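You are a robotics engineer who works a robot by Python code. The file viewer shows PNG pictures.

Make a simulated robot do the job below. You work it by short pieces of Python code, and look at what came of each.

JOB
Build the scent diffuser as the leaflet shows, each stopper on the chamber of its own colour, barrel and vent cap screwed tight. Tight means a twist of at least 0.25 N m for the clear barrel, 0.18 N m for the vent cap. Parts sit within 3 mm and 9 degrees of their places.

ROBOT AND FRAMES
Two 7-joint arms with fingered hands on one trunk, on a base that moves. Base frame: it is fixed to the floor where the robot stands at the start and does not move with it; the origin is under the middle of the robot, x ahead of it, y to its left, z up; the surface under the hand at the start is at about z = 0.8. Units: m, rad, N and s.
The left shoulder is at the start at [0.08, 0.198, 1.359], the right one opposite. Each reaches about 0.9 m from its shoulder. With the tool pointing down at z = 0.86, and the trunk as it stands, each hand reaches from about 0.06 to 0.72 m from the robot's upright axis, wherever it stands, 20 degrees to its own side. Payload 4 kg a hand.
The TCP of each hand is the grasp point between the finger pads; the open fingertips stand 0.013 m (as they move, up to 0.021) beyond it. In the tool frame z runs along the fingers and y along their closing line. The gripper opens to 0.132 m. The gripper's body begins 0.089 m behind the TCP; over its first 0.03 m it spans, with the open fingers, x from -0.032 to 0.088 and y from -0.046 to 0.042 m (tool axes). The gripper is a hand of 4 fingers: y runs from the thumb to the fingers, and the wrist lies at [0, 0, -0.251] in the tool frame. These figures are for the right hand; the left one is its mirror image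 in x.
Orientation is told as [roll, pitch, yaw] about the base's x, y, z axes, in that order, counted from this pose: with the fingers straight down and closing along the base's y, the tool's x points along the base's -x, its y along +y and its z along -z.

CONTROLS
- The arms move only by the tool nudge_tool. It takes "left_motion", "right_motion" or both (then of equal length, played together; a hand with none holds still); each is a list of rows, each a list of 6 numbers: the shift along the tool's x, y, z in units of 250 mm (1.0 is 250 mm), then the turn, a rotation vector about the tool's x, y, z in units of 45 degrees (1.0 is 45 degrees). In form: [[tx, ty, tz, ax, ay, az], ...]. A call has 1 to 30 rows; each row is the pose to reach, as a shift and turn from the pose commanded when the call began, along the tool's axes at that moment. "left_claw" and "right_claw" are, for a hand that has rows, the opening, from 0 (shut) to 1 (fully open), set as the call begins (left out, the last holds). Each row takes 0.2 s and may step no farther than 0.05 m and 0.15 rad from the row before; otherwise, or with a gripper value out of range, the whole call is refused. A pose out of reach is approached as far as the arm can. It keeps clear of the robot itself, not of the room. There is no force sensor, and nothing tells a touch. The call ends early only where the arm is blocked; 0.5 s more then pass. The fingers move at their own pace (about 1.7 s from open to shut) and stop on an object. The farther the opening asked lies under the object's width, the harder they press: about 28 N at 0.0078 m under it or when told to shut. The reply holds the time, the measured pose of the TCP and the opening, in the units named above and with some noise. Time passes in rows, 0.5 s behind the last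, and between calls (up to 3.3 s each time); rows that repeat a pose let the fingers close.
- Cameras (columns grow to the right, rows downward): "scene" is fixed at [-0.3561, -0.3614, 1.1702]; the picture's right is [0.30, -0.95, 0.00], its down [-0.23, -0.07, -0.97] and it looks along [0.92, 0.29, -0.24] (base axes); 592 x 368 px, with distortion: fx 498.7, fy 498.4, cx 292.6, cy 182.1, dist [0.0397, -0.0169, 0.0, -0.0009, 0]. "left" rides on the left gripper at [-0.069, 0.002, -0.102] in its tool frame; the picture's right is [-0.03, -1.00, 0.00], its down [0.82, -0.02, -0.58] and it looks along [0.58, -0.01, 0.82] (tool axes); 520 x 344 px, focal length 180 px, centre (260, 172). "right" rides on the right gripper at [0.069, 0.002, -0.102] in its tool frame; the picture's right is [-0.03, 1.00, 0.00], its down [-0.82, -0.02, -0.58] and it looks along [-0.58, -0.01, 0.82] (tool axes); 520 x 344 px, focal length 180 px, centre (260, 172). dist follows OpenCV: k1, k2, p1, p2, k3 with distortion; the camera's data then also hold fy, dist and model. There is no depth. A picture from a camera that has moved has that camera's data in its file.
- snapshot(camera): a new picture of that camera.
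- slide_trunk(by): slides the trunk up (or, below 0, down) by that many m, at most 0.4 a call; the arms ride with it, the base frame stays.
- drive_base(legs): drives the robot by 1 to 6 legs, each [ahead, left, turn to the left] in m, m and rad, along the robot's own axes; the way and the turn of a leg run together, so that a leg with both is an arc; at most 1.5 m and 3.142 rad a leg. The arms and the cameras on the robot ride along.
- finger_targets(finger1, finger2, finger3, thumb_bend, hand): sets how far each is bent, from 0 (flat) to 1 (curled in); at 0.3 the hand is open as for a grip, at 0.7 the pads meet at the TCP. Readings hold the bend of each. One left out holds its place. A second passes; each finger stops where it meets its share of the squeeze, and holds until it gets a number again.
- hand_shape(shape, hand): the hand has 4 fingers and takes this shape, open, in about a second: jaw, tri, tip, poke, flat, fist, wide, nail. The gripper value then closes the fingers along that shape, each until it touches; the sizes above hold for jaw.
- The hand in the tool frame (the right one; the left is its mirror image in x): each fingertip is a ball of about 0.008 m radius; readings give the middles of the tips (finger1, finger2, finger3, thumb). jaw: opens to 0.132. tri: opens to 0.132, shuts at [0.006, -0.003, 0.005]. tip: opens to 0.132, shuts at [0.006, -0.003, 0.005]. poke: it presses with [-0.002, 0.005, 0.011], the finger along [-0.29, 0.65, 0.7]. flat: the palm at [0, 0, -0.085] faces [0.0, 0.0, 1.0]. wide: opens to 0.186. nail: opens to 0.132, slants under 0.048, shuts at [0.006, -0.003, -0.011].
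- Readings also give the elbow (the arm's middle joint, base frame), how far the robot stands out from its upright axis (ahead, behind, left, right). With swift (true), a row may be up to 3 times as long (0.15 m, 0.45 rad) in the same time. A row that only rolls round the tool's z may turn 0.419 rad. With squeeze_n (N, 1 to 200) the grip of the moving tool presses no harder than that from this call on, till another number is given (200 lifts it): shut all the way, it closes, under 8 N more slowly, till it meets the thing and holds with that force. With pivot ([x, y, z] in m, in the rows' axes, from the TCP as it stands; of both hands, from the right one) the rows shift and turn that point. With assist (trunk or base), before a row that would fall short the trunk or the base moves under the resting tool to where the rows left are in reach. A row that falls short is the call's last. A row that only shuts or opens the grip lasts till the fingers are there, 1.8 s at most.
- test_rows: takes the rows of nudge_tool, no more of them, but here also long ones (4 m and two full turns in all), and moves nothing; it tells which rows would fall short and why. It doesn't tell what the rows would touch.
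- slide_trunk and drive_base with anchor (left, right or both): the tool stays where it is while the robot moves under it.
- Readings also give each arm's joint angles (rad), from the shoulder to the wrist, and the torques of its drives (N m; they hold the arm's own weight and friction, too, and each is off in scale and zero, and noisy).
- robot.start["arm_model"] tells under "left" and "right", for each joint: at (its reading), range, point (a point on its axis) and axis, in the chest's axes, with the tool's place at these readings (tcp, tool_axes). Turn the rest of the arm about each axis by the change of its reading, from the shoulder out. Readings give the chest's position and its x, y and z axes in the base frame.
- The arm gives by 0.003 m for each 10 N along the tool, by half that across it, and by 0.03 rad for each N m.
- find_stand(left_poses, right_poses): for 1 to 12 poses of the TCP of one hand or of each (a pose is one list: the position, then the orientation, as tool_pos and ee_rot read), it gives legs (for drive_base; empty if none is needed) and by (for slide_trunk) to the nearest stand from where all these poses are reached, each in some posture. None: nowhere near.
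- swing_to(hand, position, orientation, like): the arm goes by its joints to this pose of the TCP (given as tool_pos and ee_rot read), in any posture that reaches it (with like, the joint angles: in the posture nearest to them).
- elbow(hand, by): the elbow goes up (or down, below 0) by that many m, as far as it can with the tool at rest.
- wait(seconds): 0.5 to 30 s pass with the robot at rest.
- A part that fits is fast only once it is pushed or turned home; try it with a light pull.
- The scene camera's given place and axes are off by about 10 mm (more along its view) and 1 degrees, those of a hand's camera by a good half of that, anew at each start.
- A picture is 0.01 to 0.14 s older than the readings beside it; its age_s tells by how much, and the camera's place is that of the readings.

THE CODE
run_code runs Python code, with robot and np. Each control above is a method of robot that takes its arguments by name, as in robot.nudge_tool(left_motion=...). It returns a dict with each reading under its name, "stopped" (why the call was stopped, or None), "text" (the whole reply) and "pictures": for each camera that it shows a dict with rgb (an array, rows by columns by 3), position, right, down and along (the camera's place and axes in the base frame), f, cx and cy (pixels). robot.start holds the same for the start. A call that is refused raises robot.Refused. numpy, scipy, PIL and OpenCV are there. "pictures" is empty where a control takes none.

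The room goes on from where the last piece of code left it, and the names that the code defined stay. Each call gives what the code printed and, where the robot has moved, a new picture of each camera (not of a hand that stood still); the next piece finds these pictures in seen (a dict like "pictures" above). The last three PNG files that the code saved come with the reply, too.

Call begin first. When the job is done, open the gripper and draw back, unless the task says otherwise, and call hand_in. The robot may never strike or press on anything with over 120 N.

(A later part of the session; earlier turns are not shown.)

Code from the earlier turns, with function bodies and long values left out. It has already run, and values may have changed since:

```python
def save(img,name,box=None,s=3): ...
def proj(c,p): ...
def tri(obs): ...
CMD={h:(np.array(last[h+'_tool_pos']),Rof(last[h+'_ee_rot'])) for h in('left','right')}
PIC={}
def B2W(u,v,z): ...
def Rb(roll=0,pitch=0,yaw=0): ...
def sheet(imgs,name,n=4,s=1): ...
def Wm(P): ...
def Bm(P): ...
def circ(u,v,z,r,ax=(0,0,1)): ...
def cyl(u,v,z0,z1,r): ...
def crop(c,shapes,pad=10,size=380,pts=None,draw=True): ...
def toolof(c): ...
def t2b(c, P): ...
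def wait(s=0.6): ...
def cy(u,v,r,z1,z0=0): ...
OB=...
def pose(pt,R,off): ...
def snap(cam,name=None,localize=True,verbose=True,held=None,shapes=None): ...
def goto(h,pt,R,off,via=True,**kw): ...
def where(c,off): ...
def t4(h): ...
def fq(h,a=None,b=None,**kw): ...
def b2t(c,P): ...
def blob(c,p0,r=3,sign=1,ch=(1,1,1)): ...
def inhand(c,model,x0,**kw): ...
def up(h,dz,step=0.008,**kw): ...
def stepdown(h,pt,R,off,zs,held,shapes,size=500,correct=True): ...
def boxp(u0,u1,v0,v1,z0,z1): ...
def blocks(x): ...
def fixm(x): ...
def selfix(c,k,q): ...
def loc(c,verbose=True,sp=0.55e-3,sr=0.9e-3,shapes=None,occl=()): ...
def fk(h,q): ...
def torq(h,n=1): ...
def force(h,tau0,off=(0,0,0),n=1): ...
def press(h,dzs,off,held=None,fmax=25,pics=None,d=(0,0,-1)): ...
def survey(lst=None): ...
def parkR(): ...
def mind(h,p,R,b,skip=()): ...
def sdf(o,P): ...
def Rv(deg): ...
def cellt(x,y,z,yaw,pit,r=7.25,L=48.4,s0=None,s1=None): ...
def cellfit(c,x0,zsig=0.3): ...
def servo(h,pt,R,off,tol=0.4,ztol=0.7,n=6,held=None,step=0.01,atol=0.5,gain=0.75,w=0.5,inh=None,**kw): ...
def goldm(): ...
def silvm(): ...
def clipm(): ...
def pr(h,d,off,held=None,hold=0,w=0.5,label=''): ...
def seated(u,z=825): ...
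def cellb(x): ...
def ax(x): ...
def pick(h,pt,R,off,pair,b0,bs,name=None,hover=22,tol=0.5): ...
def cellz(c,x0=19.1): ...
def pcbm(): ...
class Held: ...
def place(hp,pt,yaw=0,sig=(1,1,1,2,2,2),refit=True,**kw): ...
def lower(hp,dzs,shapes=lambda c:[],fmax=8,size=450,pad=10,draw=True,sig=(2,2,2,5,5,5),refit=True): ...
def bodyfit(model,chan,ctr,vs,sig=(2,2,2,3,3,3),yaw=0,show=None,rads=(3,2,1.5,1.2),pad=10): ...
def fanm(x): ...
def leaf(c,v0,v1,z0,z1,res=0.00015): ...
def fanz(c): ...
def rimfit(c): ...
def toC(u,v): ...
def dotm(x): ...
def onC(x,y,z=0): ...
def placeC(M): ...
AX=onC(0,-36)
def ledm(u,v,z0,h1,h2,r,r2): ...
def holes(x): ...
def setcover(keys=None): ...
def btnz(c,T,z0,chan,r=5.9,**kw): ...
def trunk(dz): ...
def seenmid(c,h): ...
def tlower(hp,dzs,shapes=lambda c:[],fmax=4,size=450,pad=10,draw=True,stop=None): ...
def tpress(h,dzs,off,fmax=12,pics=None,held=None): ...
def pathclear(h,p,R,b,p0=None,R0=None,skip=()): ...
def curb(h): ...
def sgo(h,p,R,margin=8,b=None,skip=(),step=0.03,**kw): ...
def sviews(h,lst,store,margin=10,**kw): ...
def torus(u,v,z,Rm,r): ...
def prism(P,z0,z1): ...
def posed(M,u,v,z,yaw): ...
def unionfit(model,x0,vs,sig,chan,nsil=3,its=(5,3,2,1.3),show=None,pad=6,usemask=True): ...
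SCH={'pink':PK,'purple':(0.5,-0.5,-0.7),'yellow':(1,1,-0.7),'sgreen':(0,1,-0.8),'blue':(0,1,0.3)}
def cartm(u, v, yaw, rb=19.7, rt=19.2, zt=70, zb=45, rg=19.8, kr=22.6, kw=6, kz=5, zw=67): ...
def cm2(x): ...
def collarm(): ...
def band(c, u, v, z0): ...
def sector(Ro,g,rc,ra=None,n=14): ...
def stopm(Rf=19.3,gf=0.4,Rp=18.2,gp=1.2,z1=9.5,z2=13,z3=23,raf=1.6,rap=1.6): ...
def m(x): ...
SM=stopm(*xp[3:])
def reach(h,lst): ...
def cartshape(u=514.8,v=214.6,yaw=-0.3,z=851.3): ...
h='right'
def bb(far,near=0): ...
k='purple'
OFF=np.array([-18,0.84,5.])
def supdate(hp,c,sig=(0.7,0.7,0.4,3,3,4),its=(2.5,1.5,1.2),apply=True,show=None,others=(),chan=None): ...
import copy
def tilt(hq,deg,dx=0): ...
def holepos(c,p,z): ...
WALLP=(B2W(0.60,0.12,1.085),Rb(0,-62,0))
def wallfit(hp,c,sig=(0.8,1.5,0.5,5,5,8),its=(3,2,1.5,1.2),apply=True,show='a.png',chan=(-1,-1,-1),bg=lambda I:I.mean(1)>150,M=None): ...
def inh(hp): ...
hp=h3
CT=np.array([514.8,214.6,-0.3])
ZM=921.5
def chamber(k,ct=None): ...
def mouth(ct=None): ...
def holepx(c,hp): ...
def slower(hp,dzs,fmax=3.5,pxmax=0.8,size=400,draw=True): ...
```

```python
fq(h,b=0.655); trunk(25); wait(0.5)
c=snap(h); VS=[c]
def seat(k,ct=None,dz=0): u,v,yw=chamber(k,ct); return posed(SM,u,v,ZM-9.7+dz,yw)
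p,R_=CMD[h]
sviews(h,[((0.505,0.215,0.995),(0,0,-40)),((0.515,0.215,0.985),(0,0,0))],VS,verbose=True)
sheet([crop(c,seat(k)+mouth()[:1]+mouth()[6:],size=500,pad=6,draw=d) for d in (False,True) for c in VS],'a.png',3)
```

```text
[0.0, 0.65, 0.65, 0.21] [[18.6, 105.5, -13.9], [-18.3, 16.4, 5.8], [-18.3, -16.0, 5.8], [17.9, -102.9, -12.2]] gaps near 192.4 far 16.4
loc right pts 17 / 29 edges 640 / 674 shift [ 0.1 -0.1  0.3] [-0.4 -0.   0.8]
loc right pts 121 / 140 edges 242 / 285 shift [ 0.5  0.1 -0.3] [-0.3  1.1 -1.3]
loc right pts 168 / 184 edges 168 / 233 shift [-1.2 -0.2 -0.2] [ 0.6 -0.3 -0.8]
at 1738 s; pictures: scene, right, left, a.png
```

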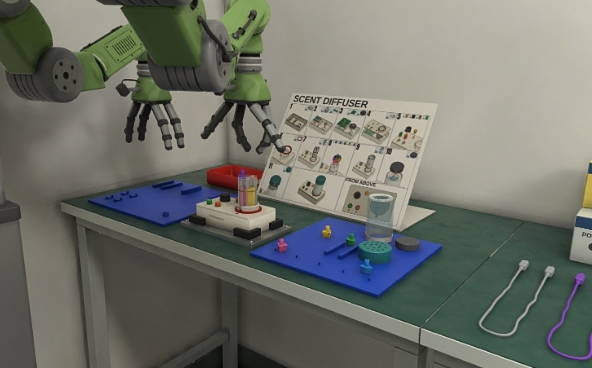

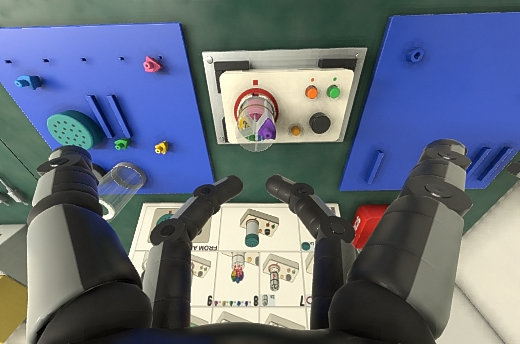

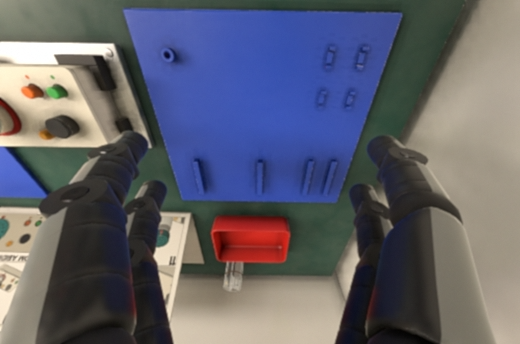

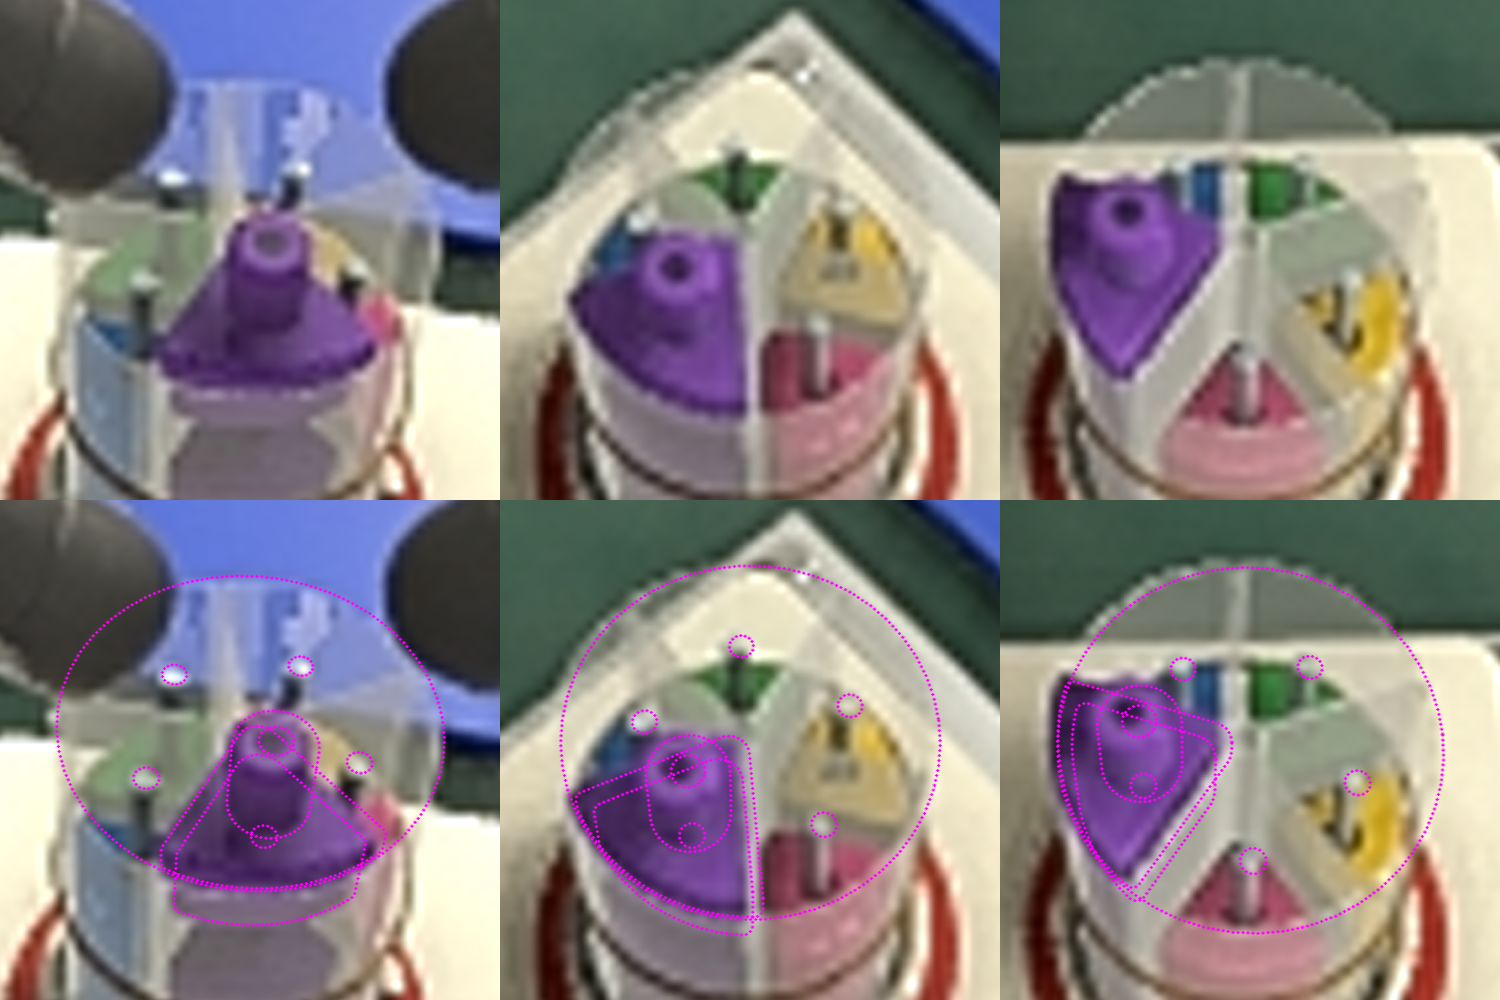

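```python
def holetri(vs,p0,r=2):
    obs=[]
    for c in vs:
        q=blob(c,proj(c,Wm(p0)),r,-1); obs.append((c,*q))
    t=tri(obs); t=t[0] if isinstance(t,tuple) else t
    return Bm(np.array(t))
u,v,yw=chamber(k); KT=holetri(VS,(u+0.5,v+0.5,934.6)); print(KT)
x=bodyfit(SM[:1]+SM[3:],[(0,-1,0),(-1,-1,-1)],(u+0.5,v+0.5,911.8),VS,sig=(1,1,1,1,1,3),yaw=yw)
PO=np.array([-18,0.84,12.5])
def presstop(KT,Y,fmax=12):
    fq(h,b=0.708); R=Rb(0,0,Y)
    sgo(h,*pose((KT[0],KT[1],KT[2]+12),R,PO),margin=3)
    c=servo(h,(KT[0],KT[1],KT[2]+4),R,PO,tol=0.7,ztol=1,n=4,gain=0.6)
    c,tot=tpress(h,[3,1,1,1,1,1,1,1,1,1,1,1,1,1],PO,fmax=fmax,pics=lambda c:[cyl(*CT[:2],915,937,20)])
    trunk(tot); return c
trunk(-10)
c=presstop(KT,0)
```

```text
[511.7969 226.443  936.0126]
fit [511.62 226.46 912.35   0.5   -0.41 106.67] n 157 med 0.24
    [0.0, 0.7, 0.7, 0.22] [[18.6, 105.5, -13.9], [-17.8, 9.0, 5.0], [-18.1, -7.7, 4.6], [17.9, -102.9, -12.2]] gaps near 192.4 far 0.7
  servo err [ 1.02  1.47 -2.29] [-0.2   0.26  0.08]
  servo err [-0.03 -0.36 -0.58] [-0.2   0.3   0.08]
dz 3 pt [512.1 226.1 937.1] defl [ 0.4 -0.2  0.4] F [-0. -0.  1.] tips [[106.0, -14.0], [8.0, 5.0], [-8.0, 5.0], [-103.0, -12.0]]
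dz 4 pt [511.6 225.8 936.1] defl [-0.1 -0.5  0.4] F [-0.  0. -0.] tips [[106.0, -14.0], [8.0, 5.0], [-8.0, 5.0], [-103.0, -12.0]]
dz 5 pt [511.7 226.  934.9] defl [-0.  -0.3  0.3] F [0. 0. 0.] tips [[106.0, -14.0], [8.0, 5.0], [-8.0, 5.0], [-103.0, -12.0]]
dz 6 pt [511.5 225.9 934.4] defl [-0.2 -0.4  0.8] F [-0.  0.  2.] tips [[106.0, -14.0], [8.0, 5.0], [-8.0, 5.0], [-103.0, -12.0]]
dz 7 pt [511.7 226.  933.4] defl [-0.1 -0.3  0.7] F [-0.  0.  3.] tips [[106.0, -14.0], [8.0, 5.0], [-9.0, 4.0], [-102.0, -12.0]]
dz 8 pt [511.8 226.3 933. ] defl [0.1 0.1 1.4] F [0. 1. 2.] tips [[106.0, -14.0], [7.0, 6.0], [-10.0, 4.0], [-103.0, -12.0]]
dz 9 pt [511.8 225.9 931.6] defl [ 0.1 -0.3  0.9] F [1. 0. 3.] tips [[106.0, -14.0], [10.0, 5.0], [-6.0, 5.0], [-102.0, -12.0]]
dz 10 pt [512.3 226.6 931.7] defl [0.5 0.4 2. ] F [1. 2. 3.] tips [[106.0, -14.0], [7.0, 5.0], [-10.0, 6.0], [-102.0, -12.0]]
dz 11 pt [511.9 225.8 931.3] defl [ 0.1 -0.5  2.5] F [0. 0. 6.] tips [[106.0, -14.0], [9.0, 6.0], [-7.0, 5.0], [-102.0, -12.0]]
dz 12 pt [512.2 226.2 931. ] defl [ 0.4 -0.1  3.2] F [1. 0. 7.] tips [[106.0, -14.0], [9.0, 6.0], [-8.0, 6.0], [-102.0, -12.0]]
dz 13 pt [512.5 225.7 930.9] defl [ 0.7 -0.6  4. ] F [-0. -0. 10.] tips [[106.0, -14.0], [9.0, 6.0], [-8.0, 6.0], [-102.0, -12.0]]
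dz 14 pt [512.5 225.6 930.8] defl [ 0.6 -0.7  5. ] F [-0. -0. 10.] tips [[106.0, -14.0], [9.0, 6.0], [-8.0, 6.0], [-102.0, -12.0]]
dz 15 pt [513.2 225.5 927.9] defl [ 1.4 -0.7  3.1] F [ 1. -0.  7.] tips [[106.0, -14.0], [11.0, 8.0], [-8.0, 6.0], [-102.0, -12.0]]
dz 16 pt [512.7 225.9 928.1] defl [ 0.9 -0.3  4.3] F [ 2. -0.  8.] tips [[106.0, -14.0], [11.0, 8.0], [-9.0, 6.0], [-102.0, -12.0]]
at 1761 s; pictures: scene, right, left, a.png
```

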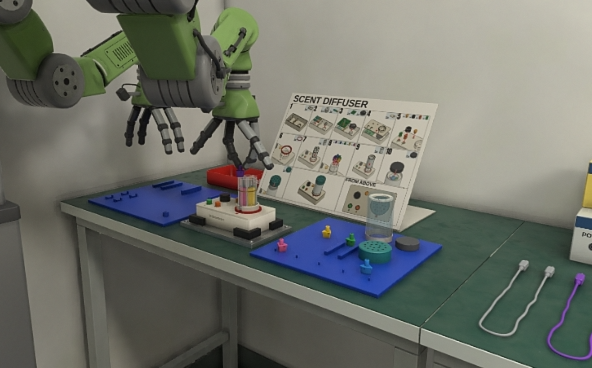

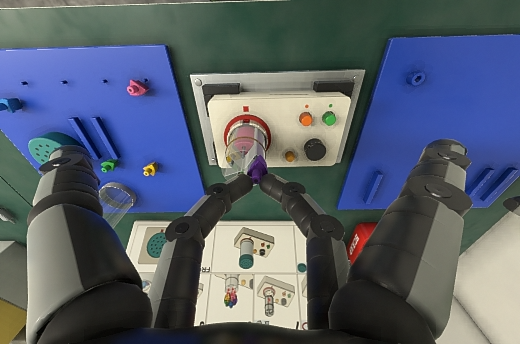

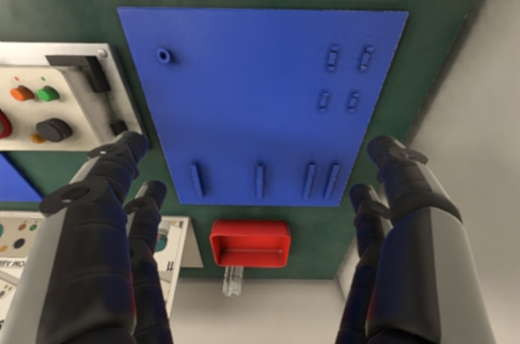

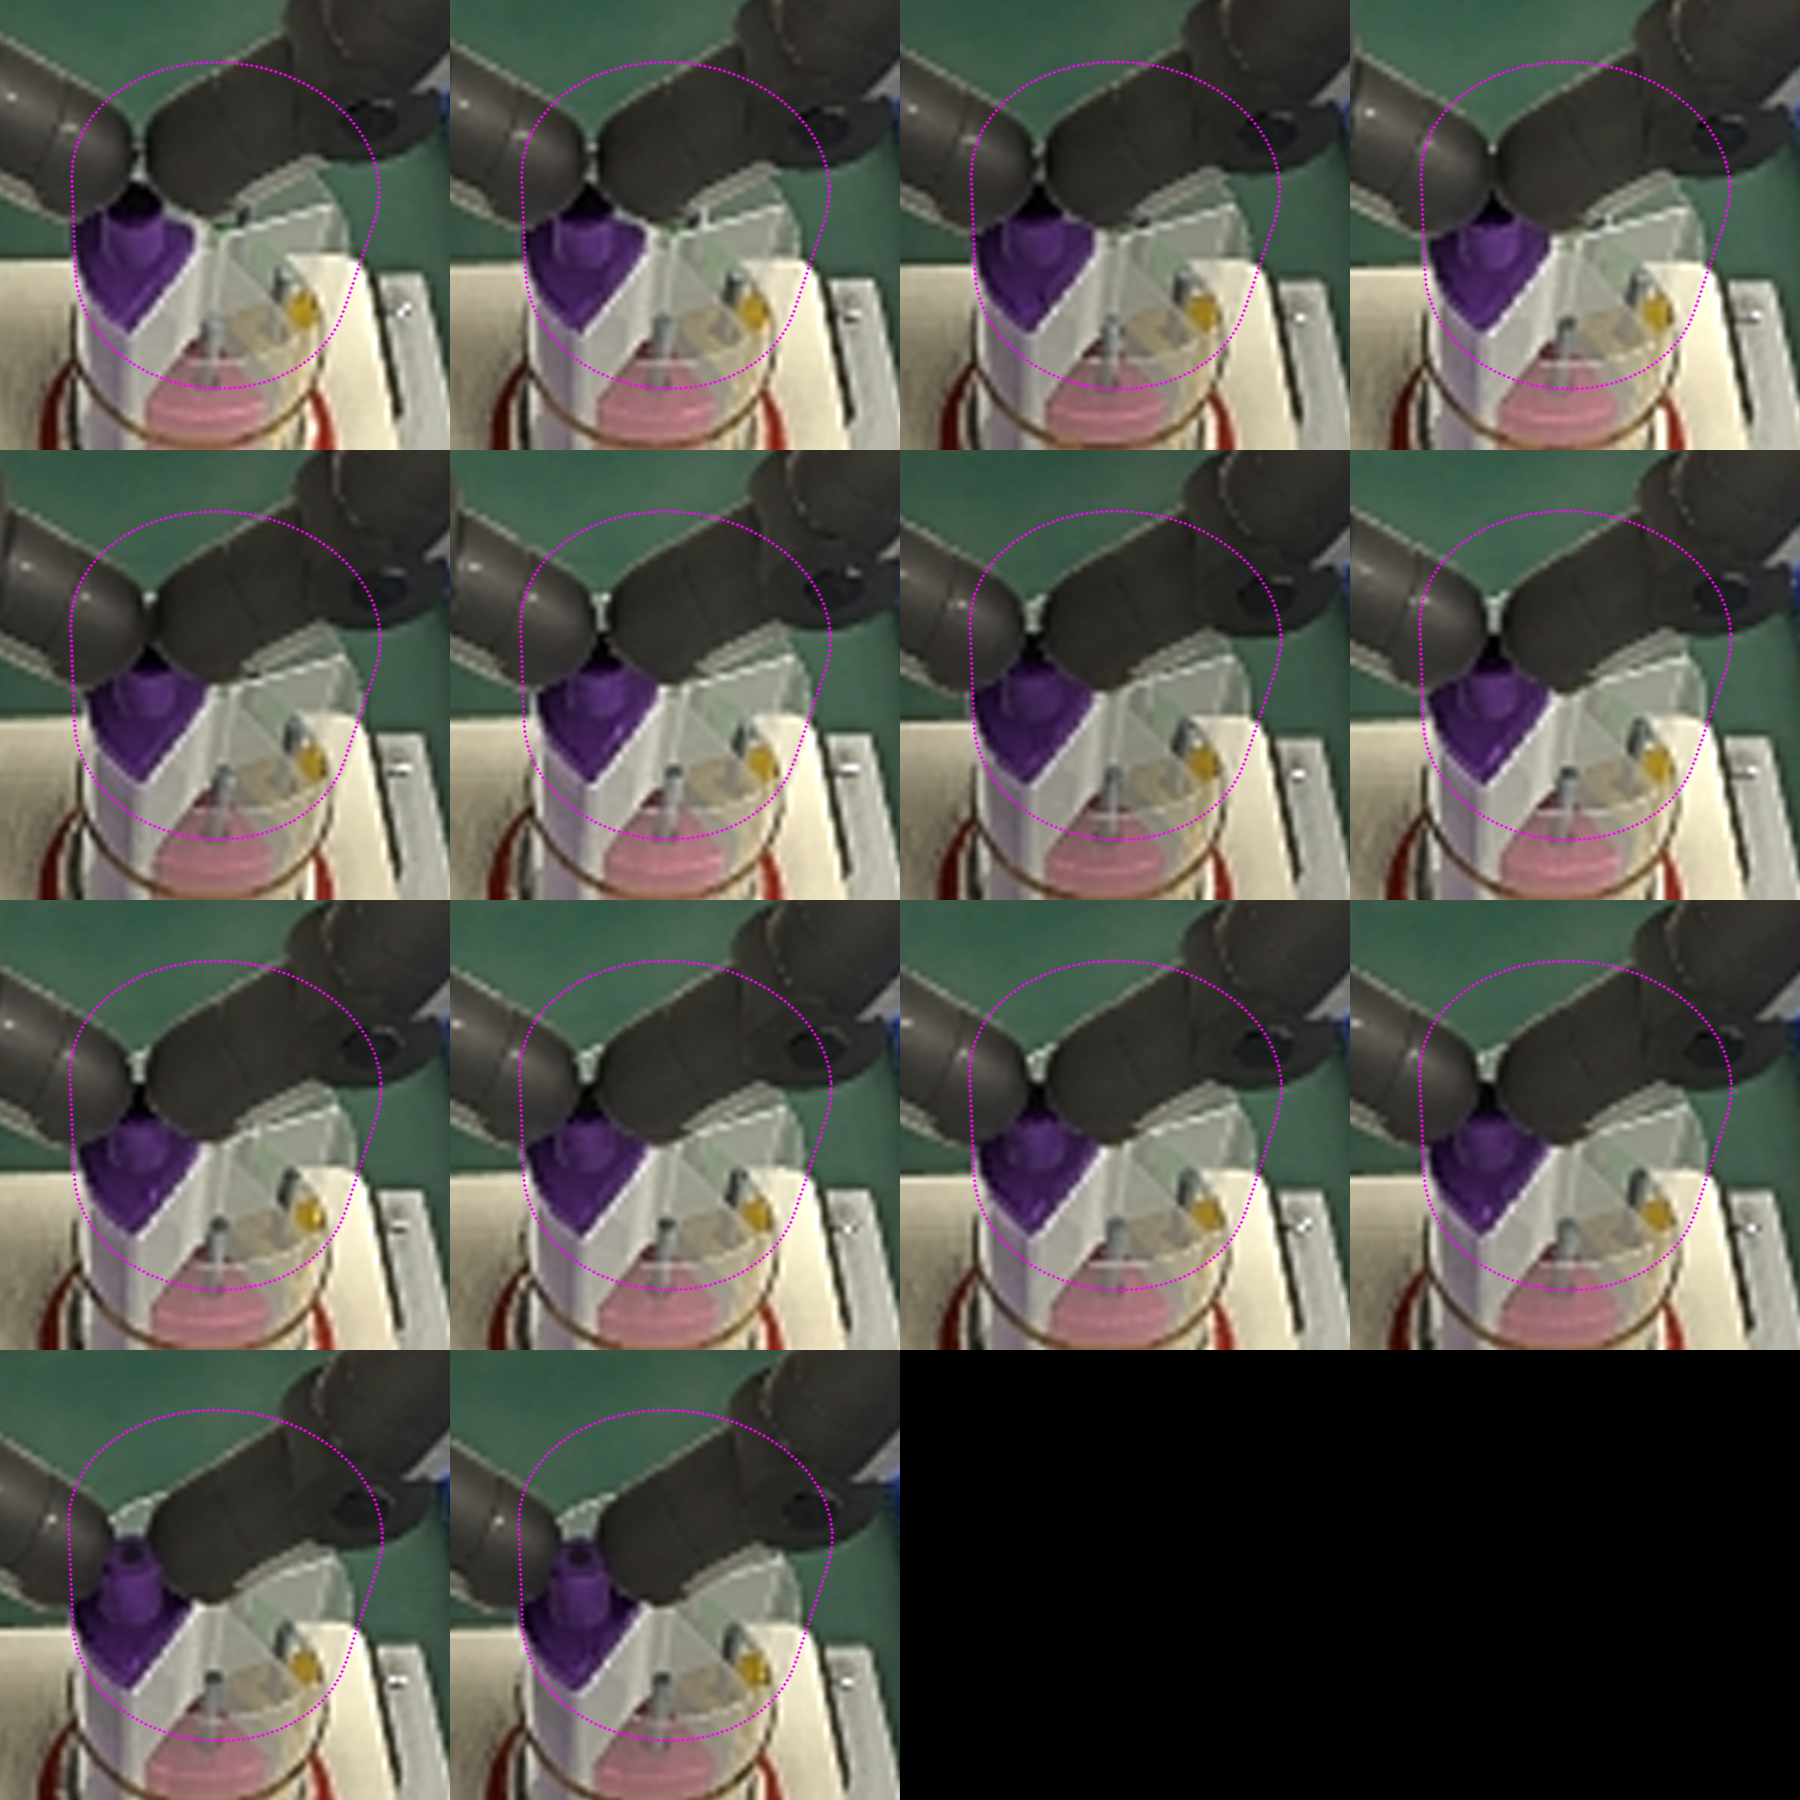

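```python
c=snap(h); t4(h); print(where(c,OFF)); PIC['lifted']=c
s=snap('scene')
sheet([crop(c,seat(k)+mouth()[:1]+[circ(*AX,853.6,28.5)],size=750,pad=10,draw=d) for d in (False,True)],'a.png',2)
save(s['rgb'],'b.png',(200,130,300,230),9)
```

```text
loc right pts 121 / 143 edges 561 / 643 shift [ 0.  -0.5 -0.3] [-0.4 -0.1 -0.4]
    [0.0, 0.67, 0.69, 0.23] [[18.6, 105.5, -13.9], [-18.2, 12.0, 7.1], [-18.2, -9.4, 7.2], [18.0, -101.7, -12.0]] gaps near 191.2 far 5.4
[510.9845 226.1554 947.0303]
Traceback (most recent call last):
  File "code191", line 3, in <module>
    sheet([crop(c,seat(k)+mouth()[:1]+[circ(*AX,853.6,28.5)],size=750,pad=10,draw=d) for d in (False,True)],'a.png',2)
                                       ~~~~^^^^^^^^^^^^^^^^
  File "code23", line 8, in circ
    ax=np.array(ax,float);ax/=np.linalg.norm(ax); a=np.cross(ax,[1,0,0]) if abs(ax[0])<0.9 else np.cross(ax,[0,1,0]); a/=np.linalg.norm(a); b=np.cross(ax,a)
                                                                                ~~^^^
IndexError: too many indices for array: array is 0-dimensional, but 1 were indexed
at 1761 s; pictures: none, as the robot has not moved
```

```python
print(AX)
sheet([crop(c,seat(k)+mouth()[:1]+[circ(AX[0],AX[1],853.6,28.5)],size=750,pad=10,draw=d) for d in (False,True)],'a.png',2)
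save(s['rgb'],'b.png',(200,130,300,230),9)
```

```text
[515.0699 214.8507 850.    ]
at 1761 s; pictures: a.png, b.png
```

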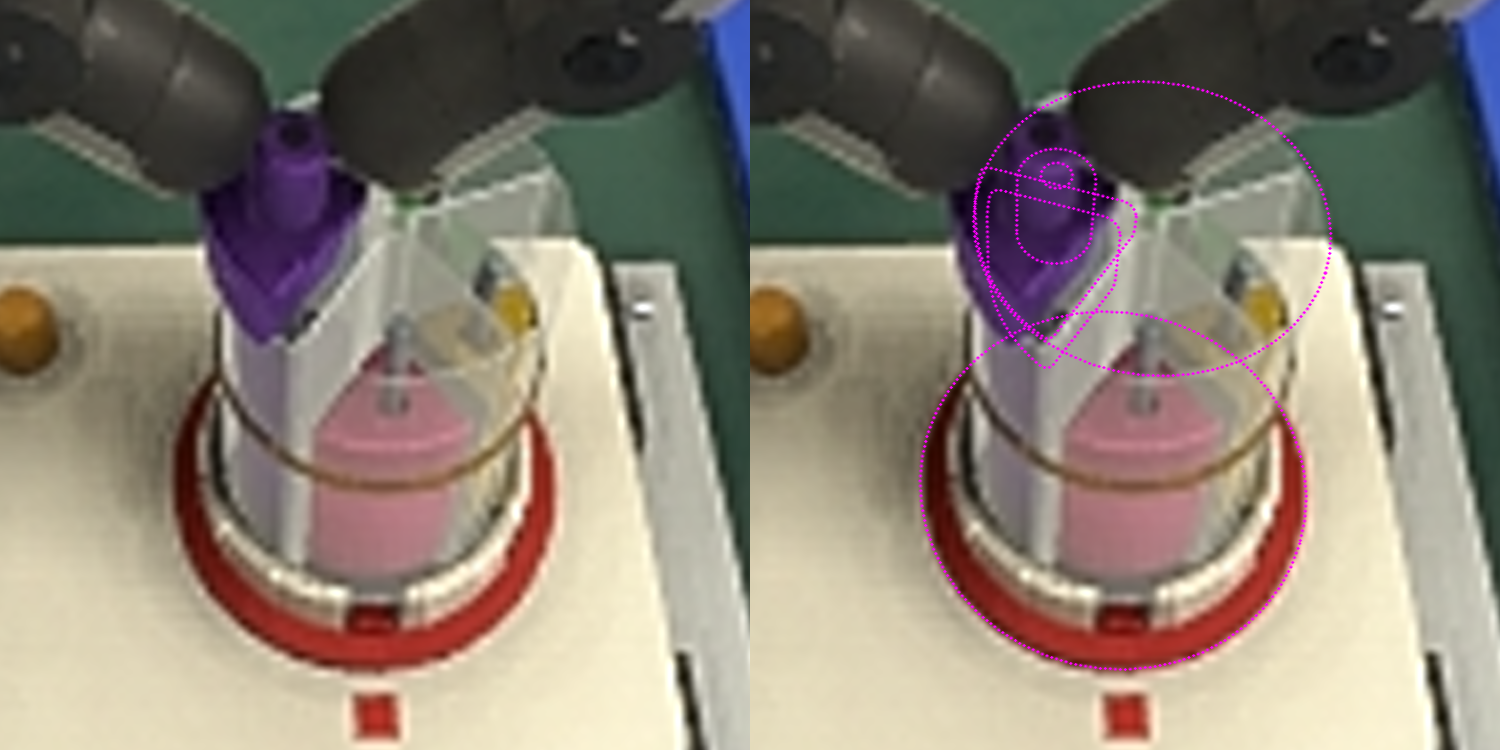

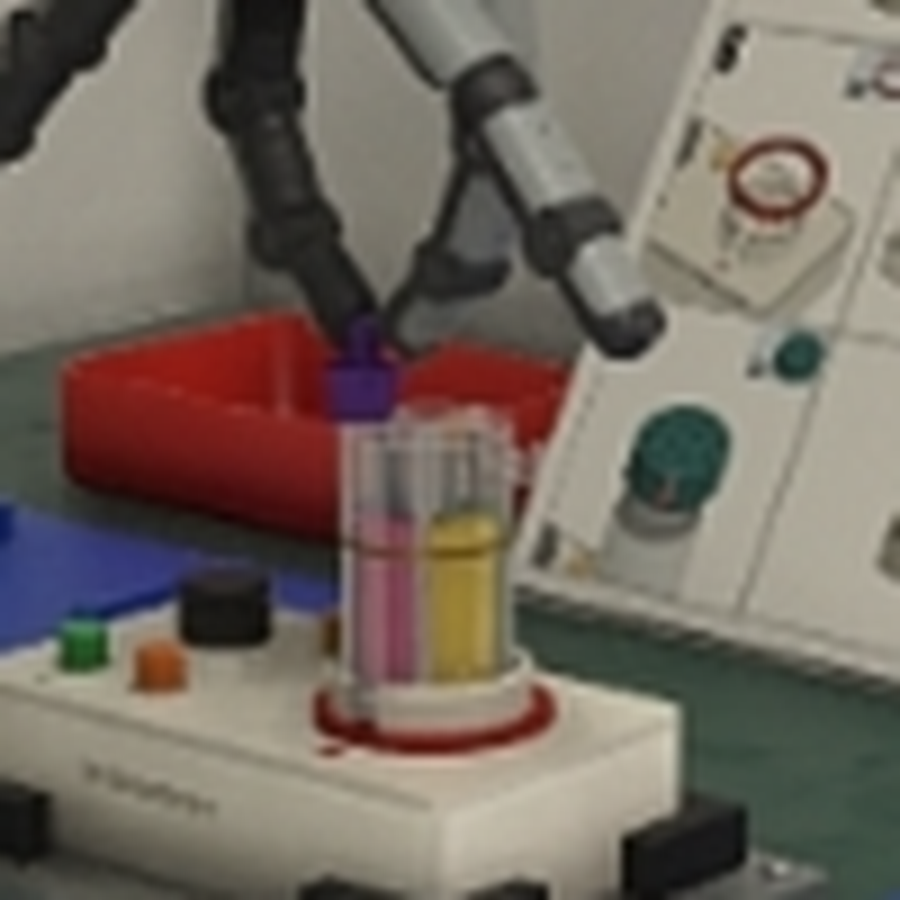

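```python
c=PIC['lifted']
u,v,yw=chamber(k)
x=bodyfit(SM[:2]+SM[3:],[(0,-1,0),(0,-1,0),(-1,-1,-1)],(u+0.5,v+1.5,922.5),[c],sig=(2,2,1,3,3,4),yaw=yw)
trunk(8); up(h,25,step=0.006); trunk(-8); wait(0.5)
c2=snap(h); 
hp=Held(h,SM,SCH[k],c,x[:3],yaw=x[5]); inh(hp)
VS2=[c2]
sgo(h,B2W(0.53,0.215,0.995),Rb(0,0,0),margin=20,step=0.02); wait(0.6); VS2.append(snap(h,held=hp.mask()))
sgo(h,B2W(0.515,0.225,0.995),Rb(0,0,60),margin=20,step=0.02,astep=0.08); wait(0.6); VS2.append(snap(h,held=hp.mask()))
sgo(h,B2W(0.53,0.17,1.0),Rb(0,0,0),margin=20,step=0.02,astep=0.08)
r=sgo(h,*WALLP,margin=25,step=0.02,astep=0.08); wait(0.6)
c=snap(h,localize=False); t4(h)
sheet([crop(c,[t2b(c,P) for P in hp.pts()],size=750,pad=8,draw=d) for d in (False,True)],'a.png',2)
sheet([crop(c,mouth(),size=500,pad=6,draw=d) for d in (False,True) for c in VS2],'b.png',3)
```

```text
fit [509.85 225.97 922.16   0.61   0.71 111.75] n 34 med 0.3
loc right pts 139 / 163 edges 280 / 307 shift [-0.4 -0.2  0.1] [-0.1  0.4 -0.5]
foot [-16.93   0.73  29.88] knob top [-16.87   0.66   7.08] rot(level tool) [  0.17  -0.15 111.64]
loc right pts 212 / 248 edges 257 / 293 shift [ 0.2 -0.2 -1. ] [ 0.3 -0.1 -0.6]
loc right pts 67 / 78 edges 220 / 223 shift [-0.1  0.2 -0.1] [ 0.1 -0.3 -0.1]
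    [0.0, 0.67, 0.69, 0.23] [[18.6, 105.5, -13.9], [-18.2, 12.0, 7.1], [-18.5, -7.9, 7.1], [18.0, -101.7, -12.0]] gaps near 191.2 far 3.9
at 1777 s; pictures: scene, right, a.png, b.png
```

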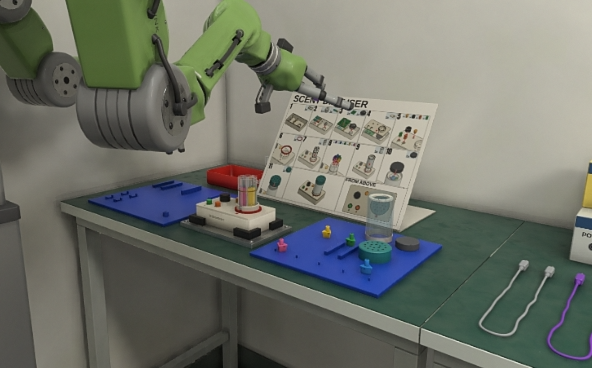

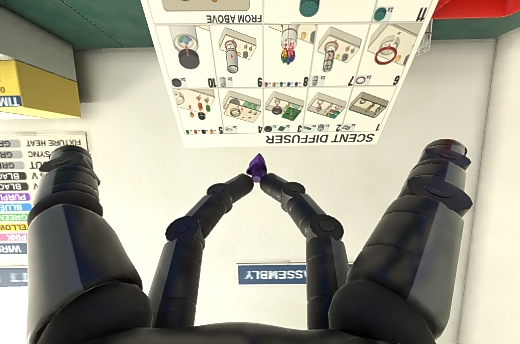

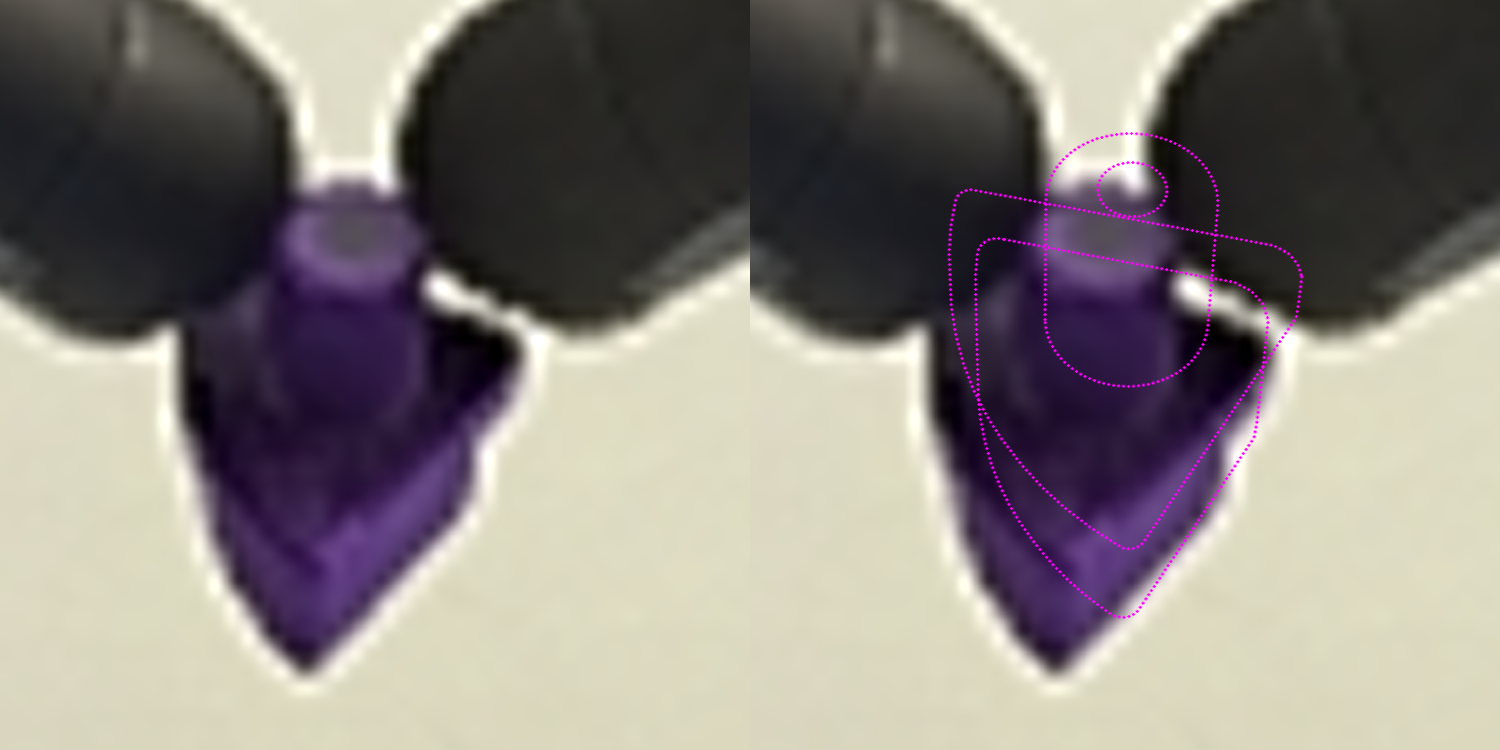

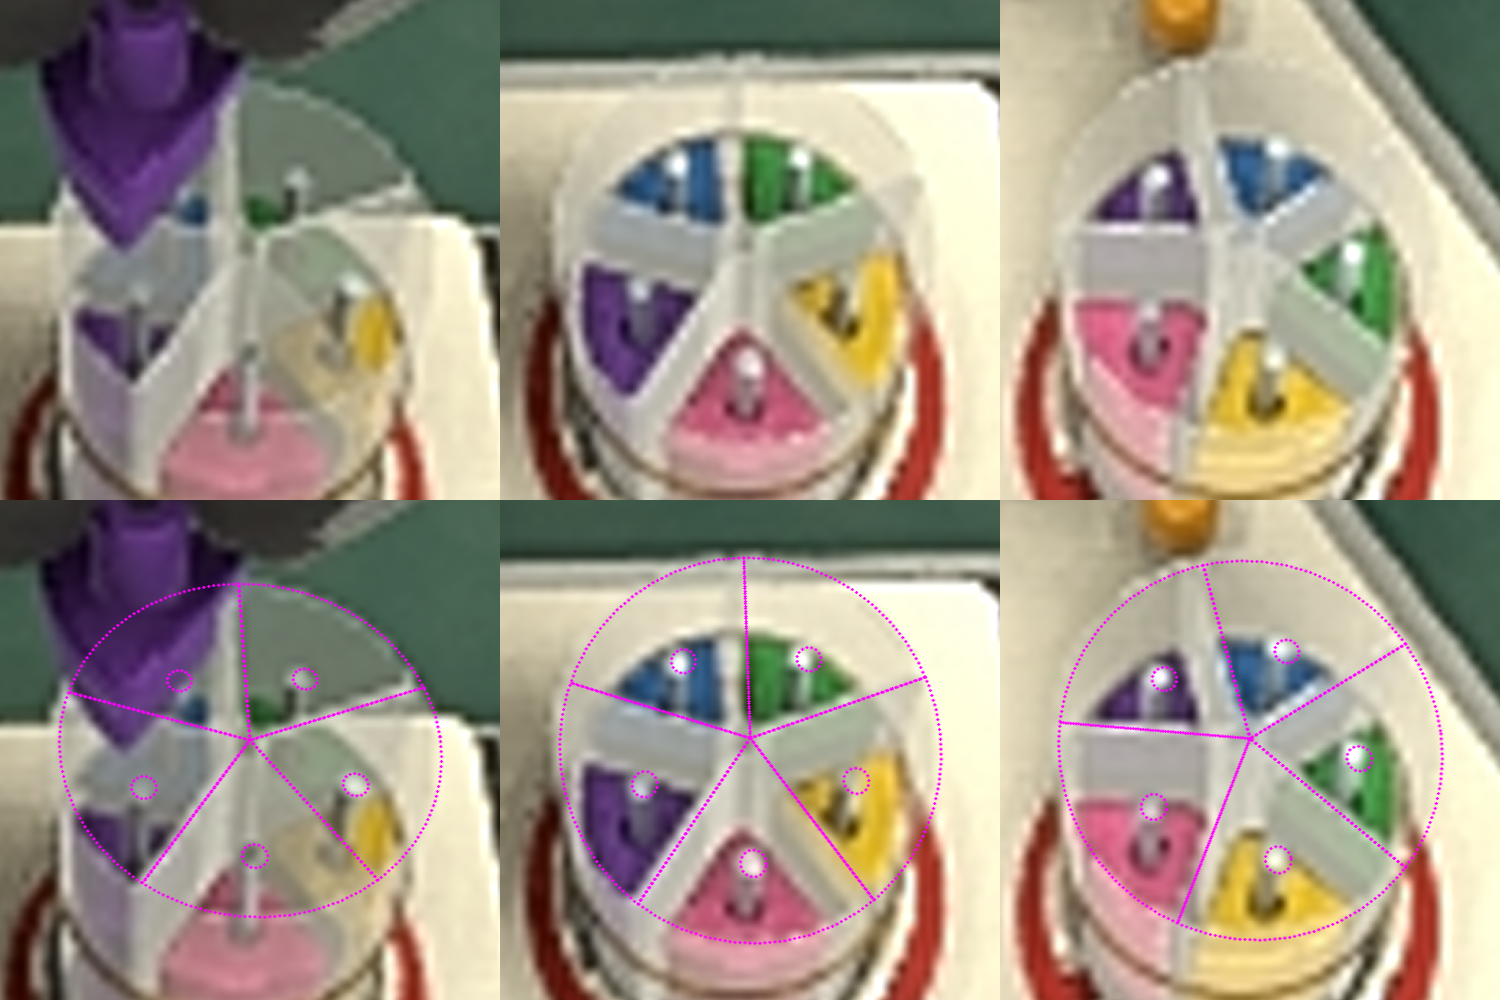

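```python
h2=copy.deepcopy(hp); h2.o=h2.o+[1.2,1.2,2.0]
wallfit(h2,c,sig=(2,1.5,2,5,5,8)); inh(h2)
for uv in [(510,50),(520,45),(515,60),(525,55),(505,40)]:
    for Y in (0,20,40):
        print(uv,Y,mind(h,*pose((*uv,831),Rb(0,0,Y),OFF),bb(0.64),skip=('mat',)))
```

```text
fit [ 1.34  0.69  0.3   2.11 -3.29 -7.18] n 41 med 0.1
foot [-14.6    2.93  31.58] knob top [-15.74   1.87   8.83] rot(level tool) [  2.65   2.88 104.4 ]
(510, 50) 0 (10.3, 'cov', 'f1nail')
(510, 50) 20 (11.6, 'cap', 'thd')
(510, 50) 40 (10.0, 'cap', 'thd')
(520, 45) 0 (11.4, 'railA', 'f3d')
(520, 45) 20 (10.0, 'cap', 'thd')
(520, 45) 40 (10.0, 'cap', 'thd')
(515, 60) 0 (0.3, 'cov', 'f1nail')
(515, 60) 20 (11.2, 'cap', 'thd')
(515, 60) 40 (10.0, 'cap', 'thd')
(525, 55) 0 (5.3, 'cov', 'f1nail')
(525, 55) 20 (10.0, 'cap', 'thd')
(525, 55) 40 (10.0, 'cap', 'thd')
(505, 40) 0 (7.8, 'railA', 'f3d')
(505, 40) 20 (8.7, 'railA', 'f3d')
(505, 40) 40 (10.0, 'cap', 'thd')
at 1777 s; pictures: a.png
```

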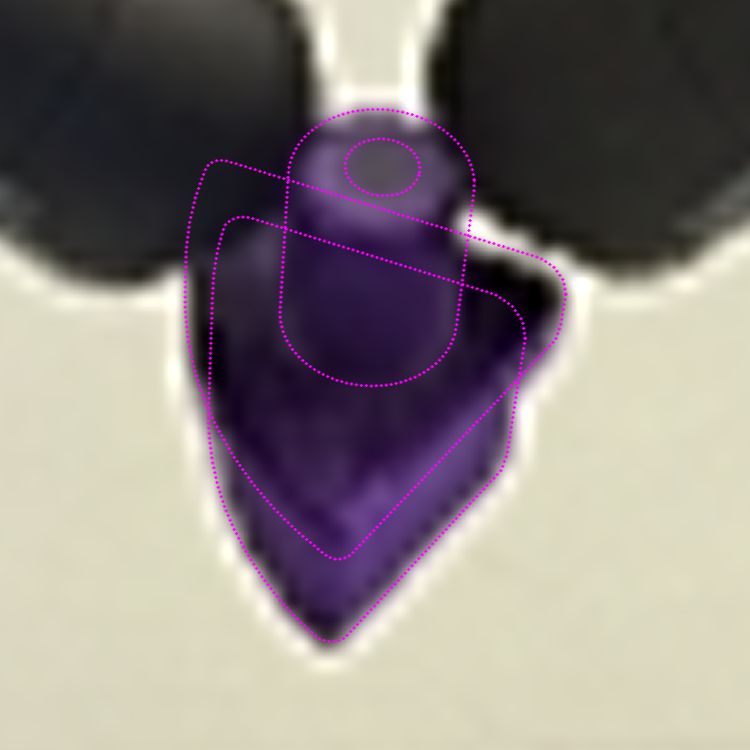

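```python
hp=h2
r=sgo(h,B2W(0.52,0.07,0.975),Rb(0,0,0),margin=25,step=0.015,astep=0.06)
Rp=hp.toolR(120); spot=(512,48)
print(mind(h,*pose((*spot,809),Rp,hp.o),curb(h),skip=('mat',)))
goto(h,(*spot,860),Rp,hp.o,step=0.015,astep=0.06); goto(h,(*spot,816),Rp,hp.o,step=0.008); wait(0.6)
c=snap(h,held=hp.mask()); hp.state(c); t4(h)
c=tlower(hp,[3,1.5,1,1,1,1,1],fmax=2.2,size=400)
```

```text
(20.8, 'cap', 'thd')
loc right pts 26 / 31 edges 170 / 194 shift [ 0.3  0.6 -0.1] [-1.1 -0.2 -0.7]
part at [513.39  45.65 815.42] rot [  0.05   0.21 119.88]
    [0.0, 0.67, 0.7, 0.23] [[18.6, 105.5, -13.9], [-17.8, 11.3, 6.8], [-18.1, -6.0, 6.0], [17.4, -102.7, -11.4]] gaps near 192.2 far 1.3
dz 3 defl [ 1.6 -2.1 -0.5] F [-0.2 -0.2  1.3] part at [513.58  45.74 812.45] rot [  0.1    0.21 119.86]
dz 1.5 defl [ 1.7 -2.4 -0.5] F [-0.  -0.2 -0.9] part at [513.72  45.43 810.99] rot [  0.13   0.24 119.84]
dz 1 defl [ 1.3 -2.3 -0.7] F [ 0.2 -0.  -1. ] part at [513.33  45.51 809.83] rot [  0.1    0.25 119.83]
dz 1 defl [ 1.4 -2.8 -0.1] F [ 0.  -0.  -0.7] part at [513.44  45.05 809.4 ] rot [  0.1    0.22 119.86]
dz 1 defl [ 0.9 -2.5 -0.5] F [-0.2 -0.1 -0.2] part at [512.93  45.36 807.95] rot [  0.06   0.18 119.87]
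dz 1 defl [ 2.  -2.1 -0.2] F [ 0.1 -0.2 -0.7] part at [514.    45.79 807.32] rot [  0.06   0.15 119.83]
dz 1 defl [ 1.9 -1.9 -0.3] F [-0.1 -0.4 -0.5] part at [513.94  45.97 806.21] rot [  0.09   0.17 119.77]
at 1795 s; pictures: scene, right, left, a.png
```

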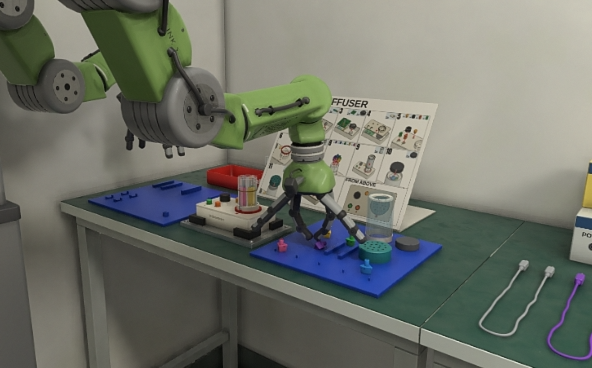

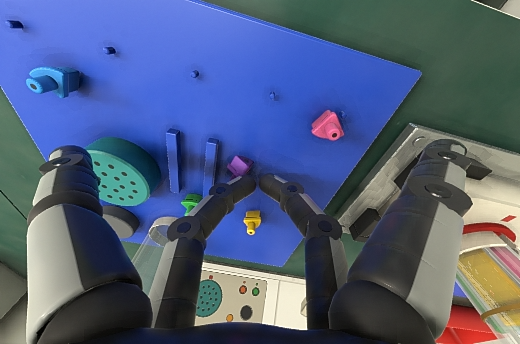

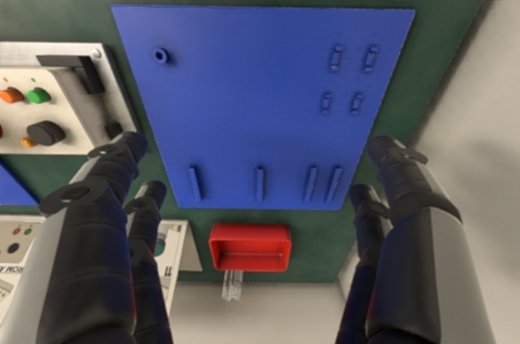

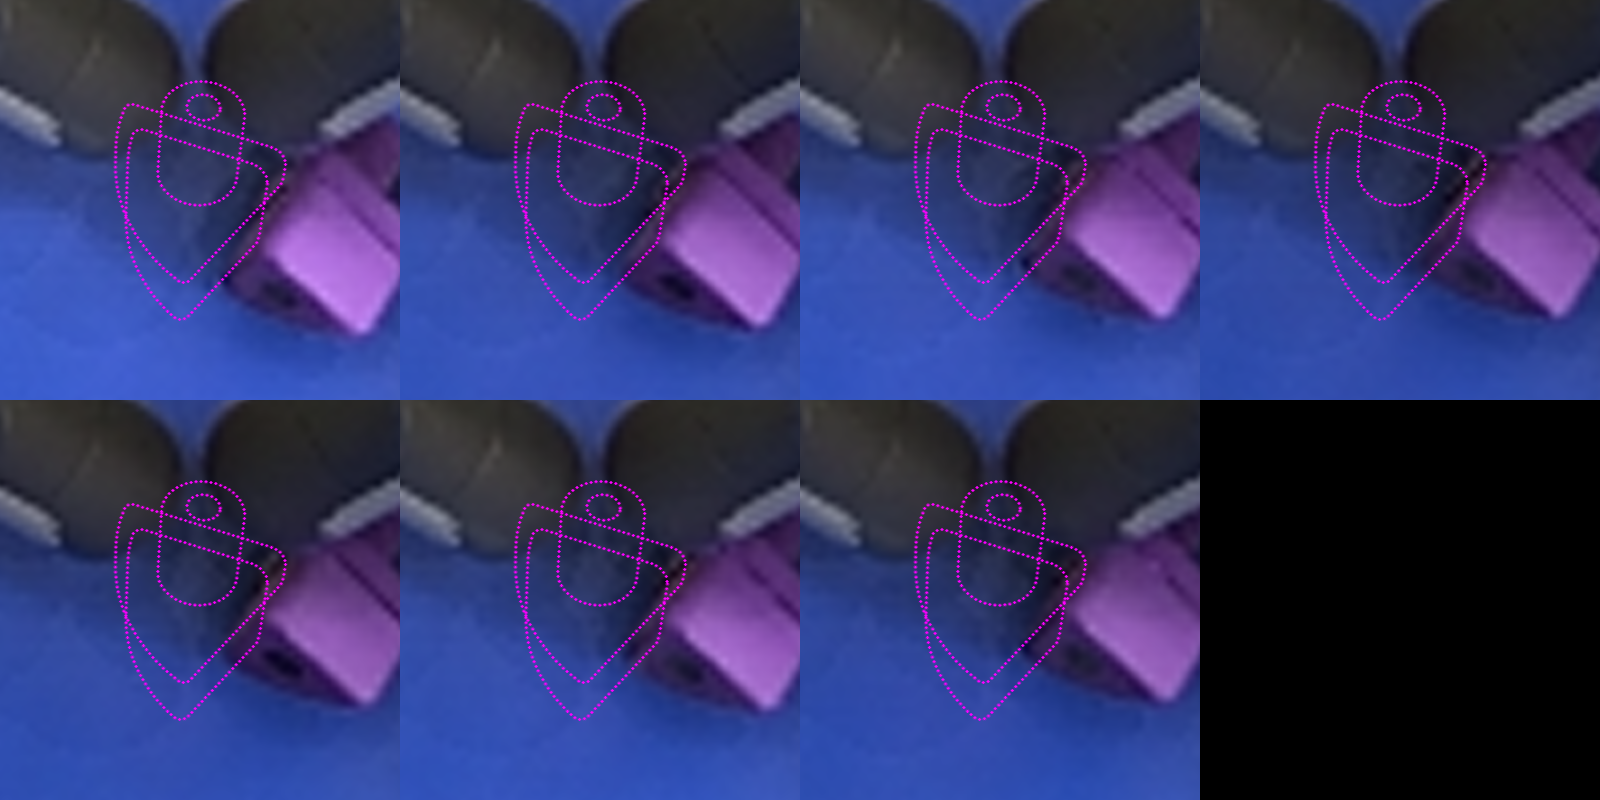

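```python
trunk(9.5); up(h,25,step=0.01); fq(h,b=0.55)
OB['purple']=cy(517,32,18,830)
VP=[]
wait(0.5); VP.append(snap(h))
sviews(h,[((0.535,0.035,0.865),(0,0,0)),((0.515,0.03,0.875),(0,0,-60)),((0.515,0.04,0.865),(0,0,70)),((0.505,0.04,0.875),(0,0,140)),((0.50,0.035,0.865),(0,-25,0))],VP,margin=8)
sheet([crop(c,[cyl(517,32,809,828,18)],size=500,pad=4,draw=False) for c in VP],'a.png',3)
```

```text
[0.0, 0.61, 0.63, 0.21] [[18.6, 105.5, -13.9], [-18.0, 22.0, 5.4], [-18.2, -18.8, 4.6], [17.7, -102.2, -12.0]] gaps near 191.7 far 24.8
loc right pts 69 / 85 edges 172 / 204 shift [-0.9 -0.6 -1.1] [-0.3 -0.3 -0.2]
loc right pts 47 / 55 edges 372 / 446 shift [ 0.2  0.4 -0.3] [-1.1 -0.3 -0.1]
loc right pts 32 / 38 edges 25 / 34 shift [0.3 0.2 0. ] [-0.1  0.2 -0.2]
goal too tight (1.1, 'barrel', 'thnail')
skip (0.515, 0.04, 0.865) (0, 0, 70)
NOT OK right hand would fall short: row 13, 14, 15, 16, 17, 18, 19, 20, 21, 22, 23, 24 (row 13: joint 7 at its end (1 is at the shoulder); short by 0.001 m and 0.122 rad; another posture of the arm reaches the last pose; with assist the robot looks for a place from w
skip (0.505, 0.04, 0.875) (0, 0, 140)
loc right pts 201 / 235 edges 247 / 366 shift [ 0.7  0.2 -0.2] [-0.  -0.2  0.4]
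at 1807 s; pictures: scene, right, left, a.png
```

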